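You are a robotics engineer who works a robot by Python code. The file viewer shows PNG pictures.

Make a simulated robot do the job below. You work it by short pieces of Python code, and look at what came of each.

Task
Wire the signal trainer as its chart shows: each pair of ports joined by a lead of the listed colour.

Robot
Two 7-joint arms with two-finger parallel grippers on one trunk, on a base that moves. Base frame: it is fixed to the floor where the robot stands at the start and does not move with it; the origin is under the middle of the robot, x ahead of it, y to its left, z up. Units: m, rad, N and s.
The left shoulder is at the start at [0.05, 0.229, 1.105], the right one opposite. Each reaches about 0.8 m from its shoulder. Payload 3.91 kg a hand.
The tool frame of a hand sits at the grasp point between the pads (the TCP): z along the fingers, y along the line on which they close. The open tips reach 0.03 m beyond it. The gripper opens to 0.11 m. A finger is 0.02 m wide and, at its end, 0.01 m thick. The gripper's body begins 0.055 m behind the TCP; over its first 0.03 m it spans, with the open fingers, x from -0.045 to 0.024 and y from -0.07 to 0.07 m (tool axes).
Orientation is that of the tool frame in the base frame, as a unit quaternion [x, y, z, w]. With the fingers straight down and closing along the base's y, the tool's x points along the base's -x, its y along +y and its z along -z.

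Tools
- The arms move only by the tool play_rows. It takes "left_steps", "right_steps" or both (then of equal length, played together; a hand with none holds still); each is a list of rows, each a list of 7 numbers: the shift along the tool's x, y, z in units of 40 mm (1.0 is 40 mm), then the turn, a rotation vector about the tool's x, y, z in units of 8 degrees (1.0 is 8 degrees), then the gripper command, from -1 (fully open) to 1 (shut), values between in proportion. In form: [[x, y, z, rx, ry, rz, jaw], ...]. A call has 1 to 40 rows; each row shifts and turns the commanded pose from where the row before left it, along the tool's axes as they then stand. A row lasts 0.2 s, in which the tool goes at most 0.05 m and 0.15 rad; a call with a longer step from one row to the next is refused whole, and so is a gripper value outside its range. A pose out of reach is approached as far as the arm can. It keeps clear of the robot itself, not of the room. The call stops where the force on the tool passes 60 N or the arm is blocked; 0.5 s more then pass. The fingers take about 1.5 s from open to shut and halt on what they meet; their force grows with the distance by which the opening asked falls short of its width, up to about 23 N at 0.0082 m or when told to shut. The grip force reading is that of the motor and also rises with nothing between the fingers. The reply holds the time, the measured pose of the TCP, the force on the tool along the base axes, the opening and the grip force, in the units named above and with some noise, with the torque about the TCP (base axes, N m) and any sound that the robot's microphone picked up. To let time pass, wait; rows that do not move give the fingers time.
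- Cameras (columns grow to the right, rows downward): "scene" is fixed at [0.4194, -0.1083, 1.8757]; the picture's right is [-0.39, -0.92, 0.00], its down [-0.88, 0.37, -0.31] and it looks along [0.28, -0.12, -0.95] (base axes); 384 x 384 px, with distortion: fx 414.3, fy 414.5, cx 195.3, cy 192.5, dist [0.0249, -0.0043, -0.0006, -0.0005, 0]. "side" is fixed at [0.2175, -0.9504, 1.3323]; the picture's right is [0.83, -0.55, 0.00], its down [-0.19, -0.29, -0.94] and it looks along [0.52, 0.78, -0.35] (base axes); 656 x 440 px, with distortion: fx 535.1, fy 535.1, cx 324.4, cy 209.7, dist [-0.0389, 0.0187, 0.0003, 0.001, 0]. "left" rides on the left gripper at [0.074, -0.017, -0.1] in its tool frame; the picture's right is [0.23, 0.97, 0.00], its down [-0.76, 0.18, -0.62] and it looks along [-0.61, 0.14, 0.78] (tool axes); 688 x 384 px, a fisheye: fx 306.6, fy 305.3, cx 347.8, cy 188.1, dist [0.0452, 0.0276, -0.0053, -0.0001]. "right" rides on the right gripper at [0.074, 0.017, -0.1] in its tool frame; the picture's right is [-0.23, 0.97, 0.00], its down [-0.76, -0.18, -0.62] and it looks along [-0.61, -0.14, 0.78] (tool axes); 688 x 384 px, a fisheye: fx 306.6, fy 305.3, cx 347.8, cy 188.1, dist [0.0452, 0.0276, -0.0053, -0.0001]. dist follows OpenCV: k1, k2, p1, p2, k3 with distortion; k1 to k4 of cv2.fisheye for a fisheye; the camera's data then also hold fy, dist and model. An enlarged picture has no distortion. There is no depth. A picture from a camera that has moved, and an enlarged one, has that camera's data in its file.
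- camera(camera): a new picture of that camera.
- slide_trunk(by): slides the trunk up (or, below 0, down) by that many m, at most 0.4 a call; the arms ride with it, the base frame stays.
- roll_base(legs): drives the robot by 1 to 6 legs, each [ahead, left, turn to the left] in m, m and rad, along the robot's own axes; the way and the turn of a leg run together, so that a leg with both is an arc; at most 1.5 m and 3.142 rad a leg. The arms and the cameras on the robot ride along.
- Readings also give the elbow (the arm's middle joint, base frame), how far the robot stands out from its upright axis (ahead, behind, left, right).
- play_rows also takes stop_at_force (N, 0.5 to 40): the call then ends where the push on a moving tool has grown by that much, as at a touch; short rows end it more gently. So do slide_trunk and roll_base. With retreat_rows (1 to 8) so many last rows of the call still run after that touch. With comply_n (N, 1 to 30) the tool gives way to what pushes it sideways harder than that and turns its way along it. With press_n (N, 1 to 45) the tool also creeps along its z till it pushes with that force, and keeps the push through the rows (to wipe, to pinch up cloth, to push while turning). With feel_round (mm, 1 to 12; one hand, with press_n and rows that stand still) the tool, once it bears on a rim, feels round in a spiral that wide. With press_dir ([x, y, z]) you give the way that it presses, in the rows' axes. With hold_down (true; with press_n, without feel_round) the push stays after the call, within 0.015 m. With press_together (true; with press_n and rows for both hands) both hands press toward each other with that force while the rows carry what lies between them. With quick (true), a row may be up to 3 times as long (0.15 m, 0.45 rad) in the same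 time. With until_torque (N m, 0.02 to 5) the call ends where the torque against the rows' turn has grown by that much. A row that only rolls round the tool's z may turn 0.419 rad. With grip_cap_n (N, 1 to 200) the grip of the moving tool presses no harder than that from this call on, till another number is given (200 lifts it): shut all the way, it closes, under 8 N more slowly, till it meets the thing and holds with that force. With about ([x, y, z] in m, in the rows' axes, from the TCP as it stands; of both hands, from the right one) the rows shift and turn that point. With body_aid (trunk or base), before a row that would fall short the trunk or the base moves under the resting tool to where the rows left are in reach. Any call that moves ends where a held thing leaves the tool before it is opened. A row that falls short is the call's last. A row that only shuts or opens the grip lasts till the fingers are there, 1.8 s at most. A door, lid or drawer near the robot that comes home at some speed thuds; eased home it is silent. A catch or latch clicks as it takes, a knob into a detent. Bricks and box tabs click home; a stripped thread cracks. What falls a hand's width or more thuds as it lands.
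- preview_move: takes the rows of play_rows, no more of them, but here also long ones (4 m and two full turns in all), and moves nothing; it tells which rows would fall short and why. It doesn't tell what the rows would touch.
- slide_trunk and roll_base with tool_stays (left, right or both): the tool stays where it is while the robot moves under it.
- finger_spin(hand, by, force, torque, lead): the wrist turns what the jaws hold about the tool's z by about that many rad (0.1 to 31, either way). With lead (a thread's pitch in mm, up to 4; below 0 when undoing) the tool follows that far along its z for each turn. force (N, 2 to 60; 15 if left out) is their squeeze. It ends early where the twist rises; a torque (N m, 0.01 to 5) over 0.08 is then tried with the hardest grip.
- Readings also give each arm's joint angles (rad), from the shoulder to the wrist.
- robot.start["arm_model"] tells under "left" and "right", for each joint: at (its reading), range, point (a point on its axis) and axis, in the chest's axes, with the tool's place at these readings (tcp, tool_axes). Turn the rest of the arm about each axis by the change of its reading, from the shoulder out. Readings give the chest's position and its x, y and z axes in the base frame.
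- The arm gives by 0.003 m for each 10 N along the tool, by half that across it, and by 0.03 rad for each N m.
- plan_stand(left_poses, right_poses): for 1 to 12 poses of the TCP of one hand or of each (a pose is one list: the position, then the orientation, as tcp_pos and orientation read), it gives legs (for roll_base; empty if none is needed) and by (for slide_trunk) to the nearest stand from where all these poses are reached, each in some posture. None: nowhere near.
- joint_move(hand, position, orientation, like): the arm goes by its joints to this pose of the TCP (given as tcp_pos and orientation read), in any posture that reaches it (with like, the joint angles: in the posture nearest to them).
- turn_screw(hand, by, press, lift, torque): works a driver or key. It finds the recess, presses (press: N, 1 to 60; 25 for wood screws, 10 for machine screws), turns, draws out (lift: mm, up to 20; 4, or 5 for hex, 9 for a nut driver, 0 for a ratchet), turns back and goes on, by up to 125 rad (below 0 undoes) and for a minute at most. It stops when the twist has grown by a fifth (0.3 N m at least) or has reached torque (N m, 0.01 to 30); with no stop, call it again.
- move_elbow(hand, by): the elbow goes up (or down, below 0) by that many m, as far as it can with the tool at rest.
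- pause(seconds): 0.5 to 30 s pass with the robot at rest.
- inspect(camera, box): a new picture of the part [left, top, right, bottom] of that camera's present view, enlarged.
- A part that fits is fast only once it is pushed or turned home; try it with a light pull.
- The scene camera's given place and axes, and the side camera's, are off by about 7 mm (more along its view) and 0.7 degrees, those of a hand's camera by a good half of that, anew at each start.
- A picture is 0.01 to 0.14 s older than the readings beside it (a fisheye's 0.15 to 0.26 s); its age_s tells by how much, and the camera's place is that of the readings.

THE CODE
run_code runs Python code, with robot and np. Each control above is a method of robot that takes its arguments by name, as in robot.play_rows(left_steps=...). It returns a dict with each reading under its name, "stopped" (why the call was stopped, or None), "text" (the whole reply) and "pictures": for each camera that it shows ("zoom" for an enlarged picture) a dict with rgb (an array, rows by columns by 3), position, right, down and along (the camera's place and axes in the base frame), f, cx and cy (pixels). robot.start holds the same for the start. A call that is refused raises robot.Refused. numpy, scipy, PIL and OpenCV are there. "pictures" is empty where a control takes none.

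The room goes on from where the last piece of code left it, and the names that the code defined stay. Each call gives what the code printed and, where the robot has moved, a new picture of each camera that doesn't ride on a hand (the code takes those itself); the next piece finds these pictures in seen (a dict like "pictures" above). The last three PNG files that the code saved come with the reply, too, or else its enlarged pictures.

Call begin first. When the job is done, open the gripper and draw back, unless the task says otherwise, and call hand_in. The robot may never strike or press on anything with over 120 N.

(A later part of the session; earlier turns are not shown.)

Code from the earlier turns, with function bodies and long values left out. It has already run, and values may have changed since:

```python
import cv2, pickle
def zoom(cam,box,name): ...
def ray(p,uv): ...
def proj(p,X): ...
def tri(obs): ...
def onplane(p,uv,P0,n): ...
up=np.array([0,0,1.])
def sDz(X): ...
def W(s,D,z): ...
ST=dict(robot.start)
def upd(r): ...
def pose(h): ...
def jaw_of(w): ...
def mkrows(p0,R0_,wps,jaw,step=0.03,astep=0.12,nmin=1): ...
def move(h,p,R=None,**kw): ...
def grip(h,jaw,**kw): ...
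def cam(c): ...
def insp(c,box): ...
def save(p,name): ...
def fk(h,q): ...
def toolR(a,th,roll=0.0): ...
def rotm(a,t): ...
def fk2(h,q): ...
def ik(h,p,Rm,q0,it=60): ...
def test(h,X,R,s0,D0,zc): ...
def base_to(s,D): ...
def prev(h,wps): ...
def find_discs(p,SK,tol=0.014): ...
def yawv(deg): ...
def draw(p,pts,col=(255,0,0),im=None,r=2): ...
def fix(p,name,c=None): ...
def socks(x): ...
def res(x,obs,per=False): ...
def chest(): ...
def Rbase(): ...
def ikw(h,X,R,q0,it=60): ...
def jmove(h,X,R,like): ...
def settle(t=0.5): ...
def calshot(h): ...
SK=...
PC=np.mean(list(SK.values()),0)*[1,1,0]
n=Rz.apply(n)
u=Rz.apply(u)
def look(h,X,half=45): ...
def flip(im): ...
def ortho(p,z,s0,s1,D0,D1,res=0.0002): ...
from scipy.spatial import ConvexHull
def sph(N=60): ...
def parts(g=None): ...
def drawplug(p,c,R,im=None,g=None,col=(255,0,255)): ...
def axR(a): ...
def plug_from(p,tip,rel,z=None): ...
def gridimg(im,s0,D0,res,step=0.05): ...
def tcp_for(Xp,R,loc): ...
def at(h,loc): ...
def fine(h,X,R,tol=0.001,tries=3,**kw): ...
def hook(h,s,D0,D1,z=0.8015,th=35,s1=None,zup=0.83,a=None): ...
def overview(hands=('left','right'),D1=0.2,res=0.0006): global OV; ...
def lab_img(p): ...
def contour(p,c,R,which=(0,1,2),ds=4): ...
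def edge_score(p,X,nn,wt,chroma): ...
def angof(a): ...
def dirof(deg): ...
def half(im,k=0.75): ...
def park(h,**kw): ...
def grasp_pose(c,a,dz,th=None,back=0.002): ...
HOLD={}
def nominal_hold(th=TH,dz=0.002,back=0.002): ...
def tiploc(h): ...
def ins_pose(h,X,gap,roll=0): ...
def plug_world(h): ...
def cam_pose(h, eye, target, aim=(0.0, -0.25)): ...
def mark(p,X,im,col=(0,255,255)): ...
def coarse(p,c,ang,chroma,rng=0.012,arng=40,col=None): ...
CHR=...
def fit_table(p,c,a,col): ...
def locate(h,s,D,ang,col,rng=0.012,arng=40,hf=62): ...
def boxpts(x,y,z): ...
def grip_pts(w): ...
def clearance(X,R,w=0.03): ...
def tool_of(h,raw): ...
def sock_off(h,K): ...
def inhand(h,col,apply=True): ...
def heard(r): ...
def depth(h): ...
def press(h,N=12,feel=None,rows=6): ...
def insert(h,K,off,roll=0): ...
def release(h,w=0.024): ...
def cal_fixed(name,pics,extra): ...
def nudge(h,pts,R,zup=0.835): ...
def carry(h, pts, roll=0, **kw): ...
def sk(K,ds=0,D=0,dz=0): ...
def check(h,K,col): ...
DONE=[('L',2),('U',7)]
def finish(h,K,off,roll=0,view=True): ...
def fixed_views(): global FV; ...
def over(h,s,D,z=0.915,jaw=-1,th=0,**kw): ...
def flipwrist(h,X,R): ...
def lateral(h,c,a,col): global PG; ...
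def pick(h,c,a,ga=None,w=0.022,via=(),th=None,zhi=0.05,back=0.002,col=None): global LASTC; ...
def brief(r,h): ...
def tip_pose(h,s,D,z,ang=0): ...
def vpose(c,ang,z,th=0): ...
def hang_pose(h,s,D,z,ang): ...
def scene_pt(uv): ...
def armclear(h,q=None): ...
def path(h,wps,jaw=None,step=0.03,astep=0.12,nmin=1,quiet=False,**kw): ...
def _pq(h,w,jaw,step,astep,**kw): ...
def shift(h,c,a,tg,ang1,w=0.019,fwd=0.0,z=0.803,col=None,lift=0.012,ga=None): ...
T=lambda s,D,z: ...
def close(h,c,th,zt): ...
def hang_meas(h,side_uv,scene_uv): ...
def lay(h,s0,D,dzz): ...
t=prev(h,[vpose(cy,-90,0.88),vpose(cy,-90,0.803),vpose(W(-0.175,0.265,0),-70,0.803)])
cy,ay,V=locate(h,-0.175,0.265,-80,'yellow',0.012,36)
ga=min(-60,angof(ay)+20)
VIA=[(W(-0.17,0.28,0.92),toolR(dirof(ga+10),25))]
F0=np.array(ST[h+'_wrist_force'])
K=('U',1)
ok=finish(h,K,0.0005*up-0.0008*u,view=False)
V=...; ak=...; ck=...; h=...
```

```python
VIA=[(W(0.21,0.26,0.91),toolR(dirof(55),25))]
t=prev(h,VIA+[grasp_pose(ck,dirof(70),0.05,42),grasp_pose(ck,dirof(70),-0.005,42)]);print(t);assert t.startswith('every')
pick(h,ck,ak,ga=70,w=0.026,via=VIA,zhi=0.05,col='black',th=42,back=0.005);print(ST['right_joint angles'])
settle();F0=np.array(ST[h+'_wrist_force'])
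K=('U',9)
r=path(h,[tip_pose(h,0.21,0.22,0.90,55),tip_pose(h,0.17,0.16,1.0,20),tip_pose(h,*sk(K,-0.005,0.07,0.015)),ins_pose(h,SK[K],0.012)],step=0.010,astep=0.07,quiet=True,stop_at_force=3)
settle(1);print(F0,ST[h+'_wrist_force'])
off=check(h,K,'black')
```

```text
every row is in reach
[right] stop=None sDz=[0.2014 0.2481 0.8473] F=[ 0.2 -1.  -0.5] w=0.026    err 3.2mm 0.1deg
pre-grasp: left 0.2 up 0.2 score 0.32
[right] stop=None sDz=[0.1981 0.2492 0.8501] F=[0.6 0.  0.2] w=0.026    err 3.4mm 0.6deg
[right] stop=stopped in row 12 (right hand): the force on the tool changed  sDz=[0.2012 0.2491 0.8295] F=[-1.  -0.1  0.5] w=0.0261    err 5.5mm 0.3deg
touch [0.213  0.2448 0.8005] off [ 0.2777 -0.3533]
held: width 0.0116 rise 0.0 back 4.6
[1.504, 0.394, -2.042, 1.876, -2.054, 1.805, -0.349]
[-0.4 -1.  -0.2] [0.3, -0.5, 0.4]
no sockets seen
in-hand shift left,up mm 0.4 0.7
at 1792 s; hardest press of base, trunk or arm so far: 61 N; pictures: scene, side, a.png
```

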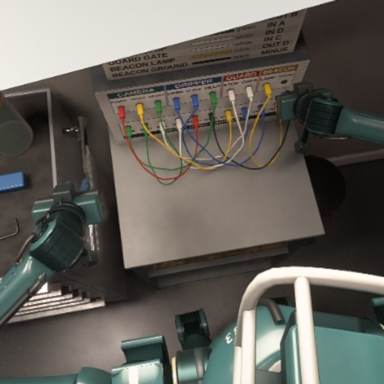

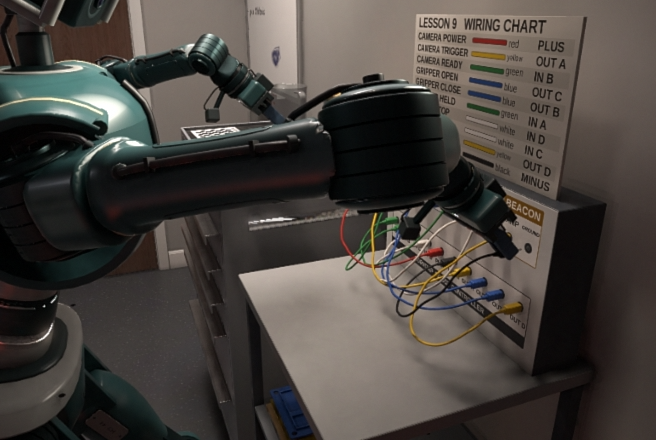

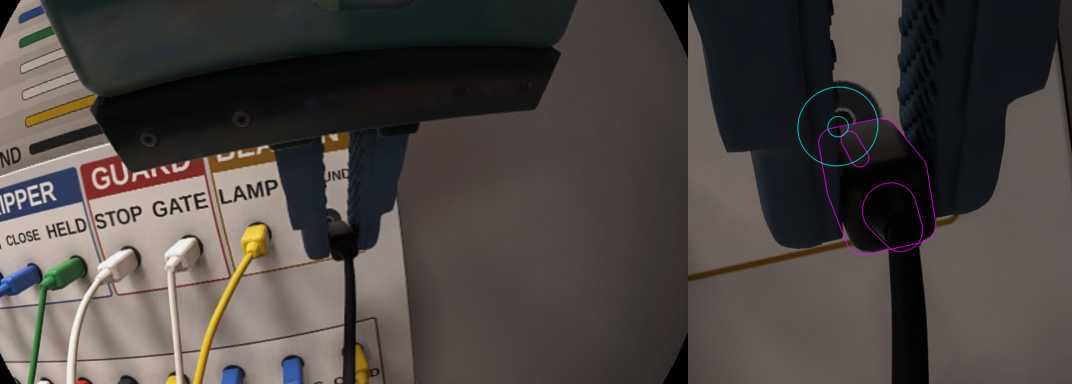

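```python
ok=finish(h,K,0.0006*up+0.0007*u,view=False);print(len(DONE),len(set(DONE)))
if ok:
    X,R=cam_pose(h,W(0.0,0.36,1.20),W(0,-0.03,1.19),aim=(0,-0.28));print(sDz(X))
    move(h,X,R,jaw=-1,quiet=True);settle(1.2)
    def rect(p,D,s0,s1,z0,z1,res):
        A,B=np.meshgrid(np.arange(s0,s1,res),np.arange(z1,z0,-res))
        uv=proj(p,PC+A.reshape(-1,1)*u-D*n+B.reshape(-1,1)*up).reshape(*A.shape,2).astype(np.float32)
        return cv2.remap(p['rgb'],uv[...,0],uv[...,1],cv2.INTER_LINEAR)
    P=fix(insp(h,[190,0,510,230]),h);save(rect(P,-0.035,-0.21,0.21,1.06,1.33,0.0006),'a.png')
    X,R=cam_pose(h,W(0.0,0.36,1.08),W(0,0,0.95),aim=(0,-0.28))
    move(h,X,R,quiet=True);settle(1)
    P=fix(insp(h,[150,0,550,230]),h);save(rect(P,0.0,-0.25,0.25,0.80,1.08,0.0005),'b.png')
```

```text
aim err s,z [ 0.2 -0.8]
[right] stop=stopped in row 7 (right hand): the force on the tool changed b sDz=[0.1981 0.0399 1.022 ] F=[ 1.6 -0.8 -0.4] w=0.0116    err 11.2mm 0.1deg
 press 12 stopped in row 6 (right hand): it sank and bears again, or is held from two sides; the com tip [ 0.1973 -0.0121  0.9995] F [-2.6  0.   0.7] ['heard: snap']
 press 13  tip [ 0.1971 -0.0121  0.9994] F [-12.1   1.5   2.5] []
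 sank 7.2 mm, snap True
 press 1  tip [ 0.1973 -0.0121  0.9994] F [-2.4  0.2  1.4] []
 pull test: moved -0.0 mm True
[right] stop=None sDz=[0.1943 0.1267 1.1086] F=[ 0.1 -0.1  0.1] w=0.0239    err 3.7mm 0.0deg
20 20
[0.0065 0.2375 1.2267]
[right] stop=None sDz=[0.0106 0.24   1.2252] F=[ 0.3 -0.5 -0.4] w=0.1103    err 5.0mm 0.1deg
at 1818 s; hardest press of base, trunk or arm so far: 61 N; pictures: scene, side, a.png, b.png
```

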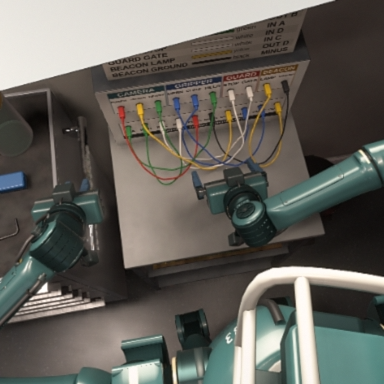

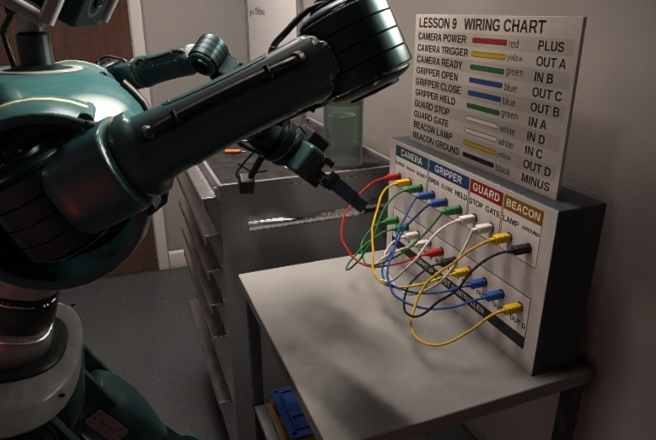

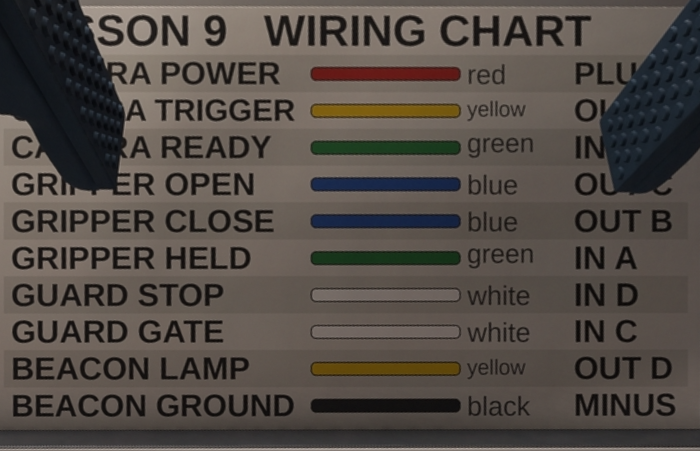

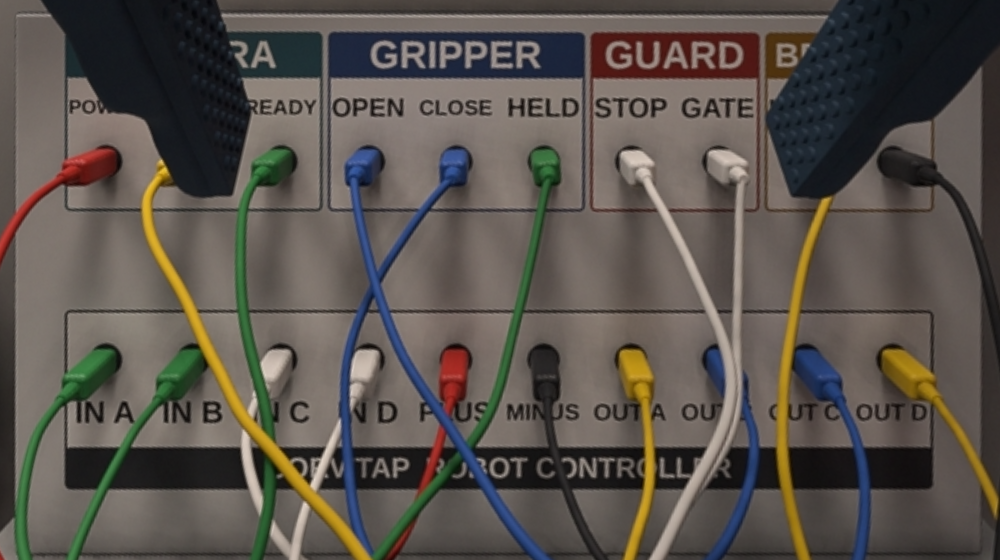

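```python
path('right',[(W(0.2,0.30,1.20),toolR(n,35)),(W(0.36,0.28,1.34),toolR(n,25))],jaw=-1,quiet=True)
move('left',W(-0.27,0.28,1.20),toolR(n,35),jaw=-1,quiet=True)
settle(10)
Sd=fix(cam('side'),'side');tiles=[]
for row in 'UL':
    line=[]
    for j in range(10):
        X=SK[(row,j)];c=X-0.0135*n;q=proj(Sd,c)
        V=fix(insp('side',[q[0]-50,q[1]-34,q[0]+50,q[1]+34]),'side')
        im=V['rgb'].copy();uv=proj(V,c+axR(n).apply(parts()[0]));cv2.polylines(im,[np.round(uv[ConvexHull(uv).vertices]*16).astype(np.int32)],True,(255,0,255),1,cv2.LINE_AA,4)
        m=proj(V,c);line.append(cv2.getRectSubPix(im,(230,130),(float(m[0])-15,float(m[1]))))
    tiles+=[np.hstack(line[:5]),np.hstack(line[5:])]
save(np.vstack(tiles),'a.png')
a=insp('side',[180,60,400,210]);save(half(a['rgb'],.7),'b.png')
print(ST['left_width'],ST['right_width'],sDz(pose('left')[0]),sDz(pose('right')[0]))
```

```text
[left] stop=None sDz=[-0.2719  0.2804  1.1976] F=[ 0.  -0.5  0.1] w=0.11    err 3.1mm 0.2deg
0.11 0.1103 [-0.2718  0.2803  1.1974] [0.3596 0.2778 1.3382]
at 1834 s; hardest press of base, trunk or arm so far: 61 N; pictures: scene, side, a.png, b.png
```

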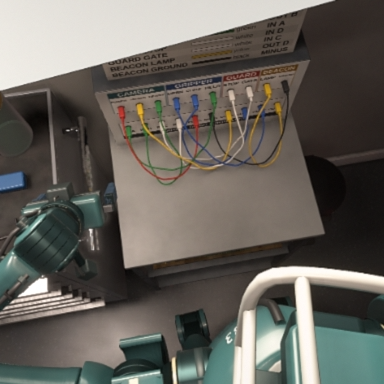

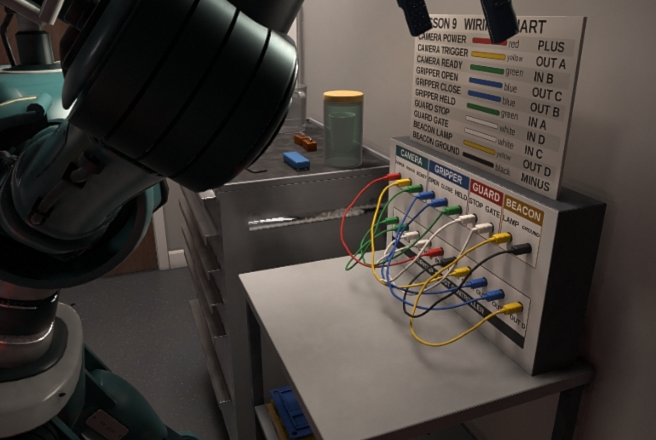

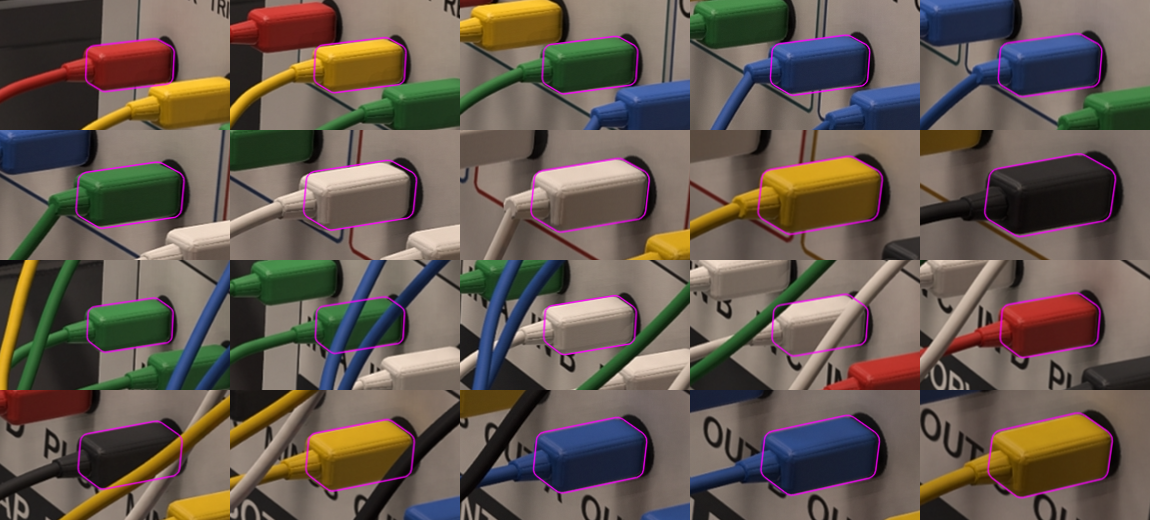

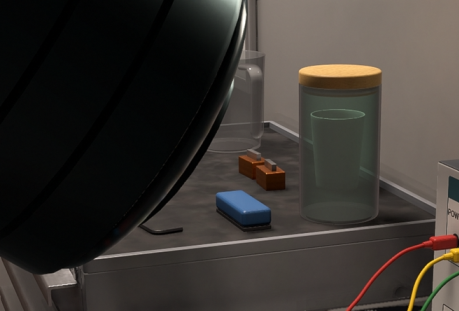

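```python
COL={'U':['red','yellow','green','blue','blue','green','white','white','yellow','black'],'L':['green','green','white','white','red','black','yellow','blue','blue','yellow']}
def gap(K):
    X=SK[K];c=X-0.0135*n;q=proj(Sd,c);col=COL[K[0]][K[1]];out=[]
    V=fix(insp('side',[q[0]-50,q[1]-34,q[0]+50,q[1]+34]),'side');R=axR(n)
    Xl,uv,nn,wt,_=contour(V,c,R,which=(0,2),ds=3)
    G=[(g,z) for g in np.arange(-1.5,4,.1) for z in np.arange(-1,1.01,.1)]
    sc=[edge_score(V,c+R.apply(Xl)-g/1000*n+z/1000*up,nn,wt,col in CHR) for g,z in G]
    return G[int(np.argmax(sc))][0]
for row in 'UL': print(row,np.round([gap((row,j)) for j in range(10)],1))
save(np.zeros((4,4,3),np.uint8),'a.png')
```

```text
U [0.9 0.4 0.7 0.6 0.3 1.  2.  1.3 0.3 1.2]
L [0.9 0.7 1.3 3.5 0.8 0.6 0.8 0.1 0.4 0.1]
at 1834 s; hardest press of base, trunk or arm so far: 61 N; pictures: none, as the robot has not moved
```

```python
def repress(h,K,g=0.001):
    HOLD[h]=nominal_hold(45,0.002,0.004);X,R=ins_pose(h,SK[K],-0.014+g);z=R.apply([0,0,1])
    path(h,[(X-0.11*z-0.04*n,R),(X-0.03*z,R)],jaw=jaw_of(0.026),quiet=True,step=0.015)
    fine(h,X-0.024*z,R);r=move(h,X,R,step=0.003,stop_at_force=4,quiet=True)
    if r['stopped']: print('touched early');return False
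    grip(h,jaw_of(0.015));grip(h,1);settle();print('width',ST[h+'_width'],ST[h+'_wrist_force']);d0=depth(h)
    if not 0.0105<ST[h+'_width']<0.0135: return False
    press(h,15,rows=9);press(h,1,rows=6);print('went %.1f mm'%((depth(h)-d0)*1000));release(h);return True
h='right'
move(h,W(0.12,0.24,1.17),toolR(n,45),quiet=True)
ok=repress(h,('U',6),0.002)
if ok:
    X,R=cam_pose(h,W(-0.075,0.13,1.16),SK[('L',3)]-0.02*n,aim=(0,-0.4));print(sDz(X),clearance(X,R,0.11))
    move(h,W(0.36,0.28,1.34),toolR(n,25),jaw=-1,quiet=True);settle(1);print('gap now',gap(('U',6)))
    save(np.zeros((4,4,3),np.uint8),'a.png')
```

```text
width 0.0119 [-1.4, -0.6, 0.0]
 press 15  tip [ 0.0658 -0.0138  0.999 ] F [-16.2  -1.2   1.9] []
 press 1  tip [ 0.0658 -0.0138  0.9991] F [-1.1 -1.6 -0.2] []
went 0.9 mm
 pull test: moved 0.0 mm True
[-0.0584  0.0461  1.068 ] (np.float64(0.0068), np.float64(0.2628))
[right] stop=None sDz=[0.36   0.2832 1.3397] F=[0.1 0.6 0.4] w=0.11    err 3.2mm 0.5deg
gap now 1.3000000000000025
at 1860 s; hardest press of base, trunk or arm so far: 61 N; pictures: scene, side
```

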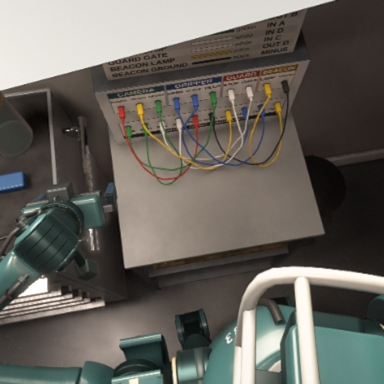

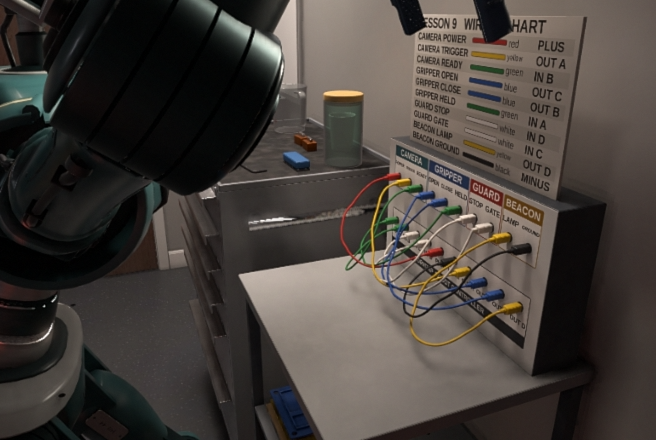

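```python
Sc=fix(cam('scene'),'scene');tiles=[]
for K in [('L',2),('L',3),('L',4),('U',6),('U',7)]:
    c=SK[K]-0.0135*n;q=proj(Sc,c);V=fix(insp('scene',[q[0]-32,q[1]-32,q[0]+32,q[1]+32]),'scene');R=axR(n)
    Xl,uv,nn,wt,_=contour(V,c,R,which=(0,2),ds=3);G=[(g,y) for g in np.arange(-1.5,4,.1) for y in np.arange(-1,1.01,.1)]
    sc=[edge_score(V,c+R.apply(Xl)-g/1000*n+y/1000*u,nn,wt,K==('L',4)) for g,y in G];print(K,np.round(G[int(np.argmax(sc))],1))
    im=V['rgb'].copy();uv=proj(V,c+R.apply(parts()[0]));cv2.polylines(im,[np.round(uv[ConvexHull(uv).vertices]*16).astype(np.int32)],True,(255,0,255),1,cv2.LINE_AA,4)
    m=proj(V,c);tiles.append(cv2.resize(cv2.getRectSubPix(im,(100,140),(float(m[0]),float(m[1]))),None,fx=2,fy=2,interpolation=cv2.INTER_CUBIC))
save(np.hstack(tiles),'a.png');save(insp('side',[330,130,570,370]),'b.png')
```

```text
('L', 2) [ 0.2 -0.4]
('L', 3) [3.9 0.3]
('L', 4) [ 0.6 -0.3]
('U', 6) [-0.1 -0.1]
('U', 7) [-1.2  0.2]
at 1860 s; hardest press of base, trunk or arm so far: 61 N; pictures: a.png, b.png
```

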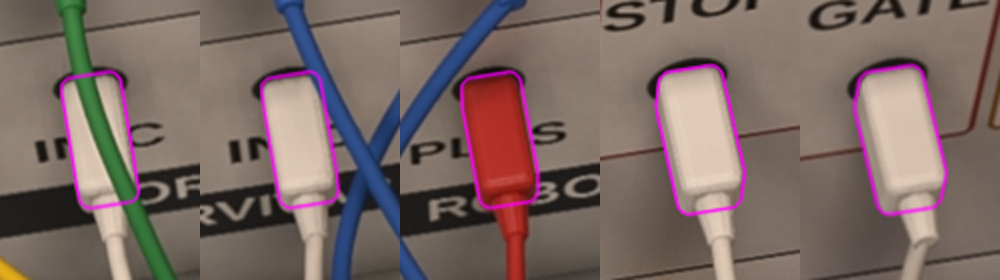

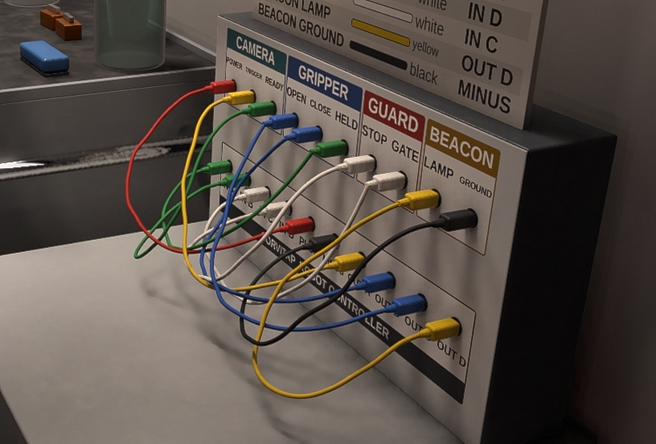

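Request:
hand_in()

```text
Handed in.
```

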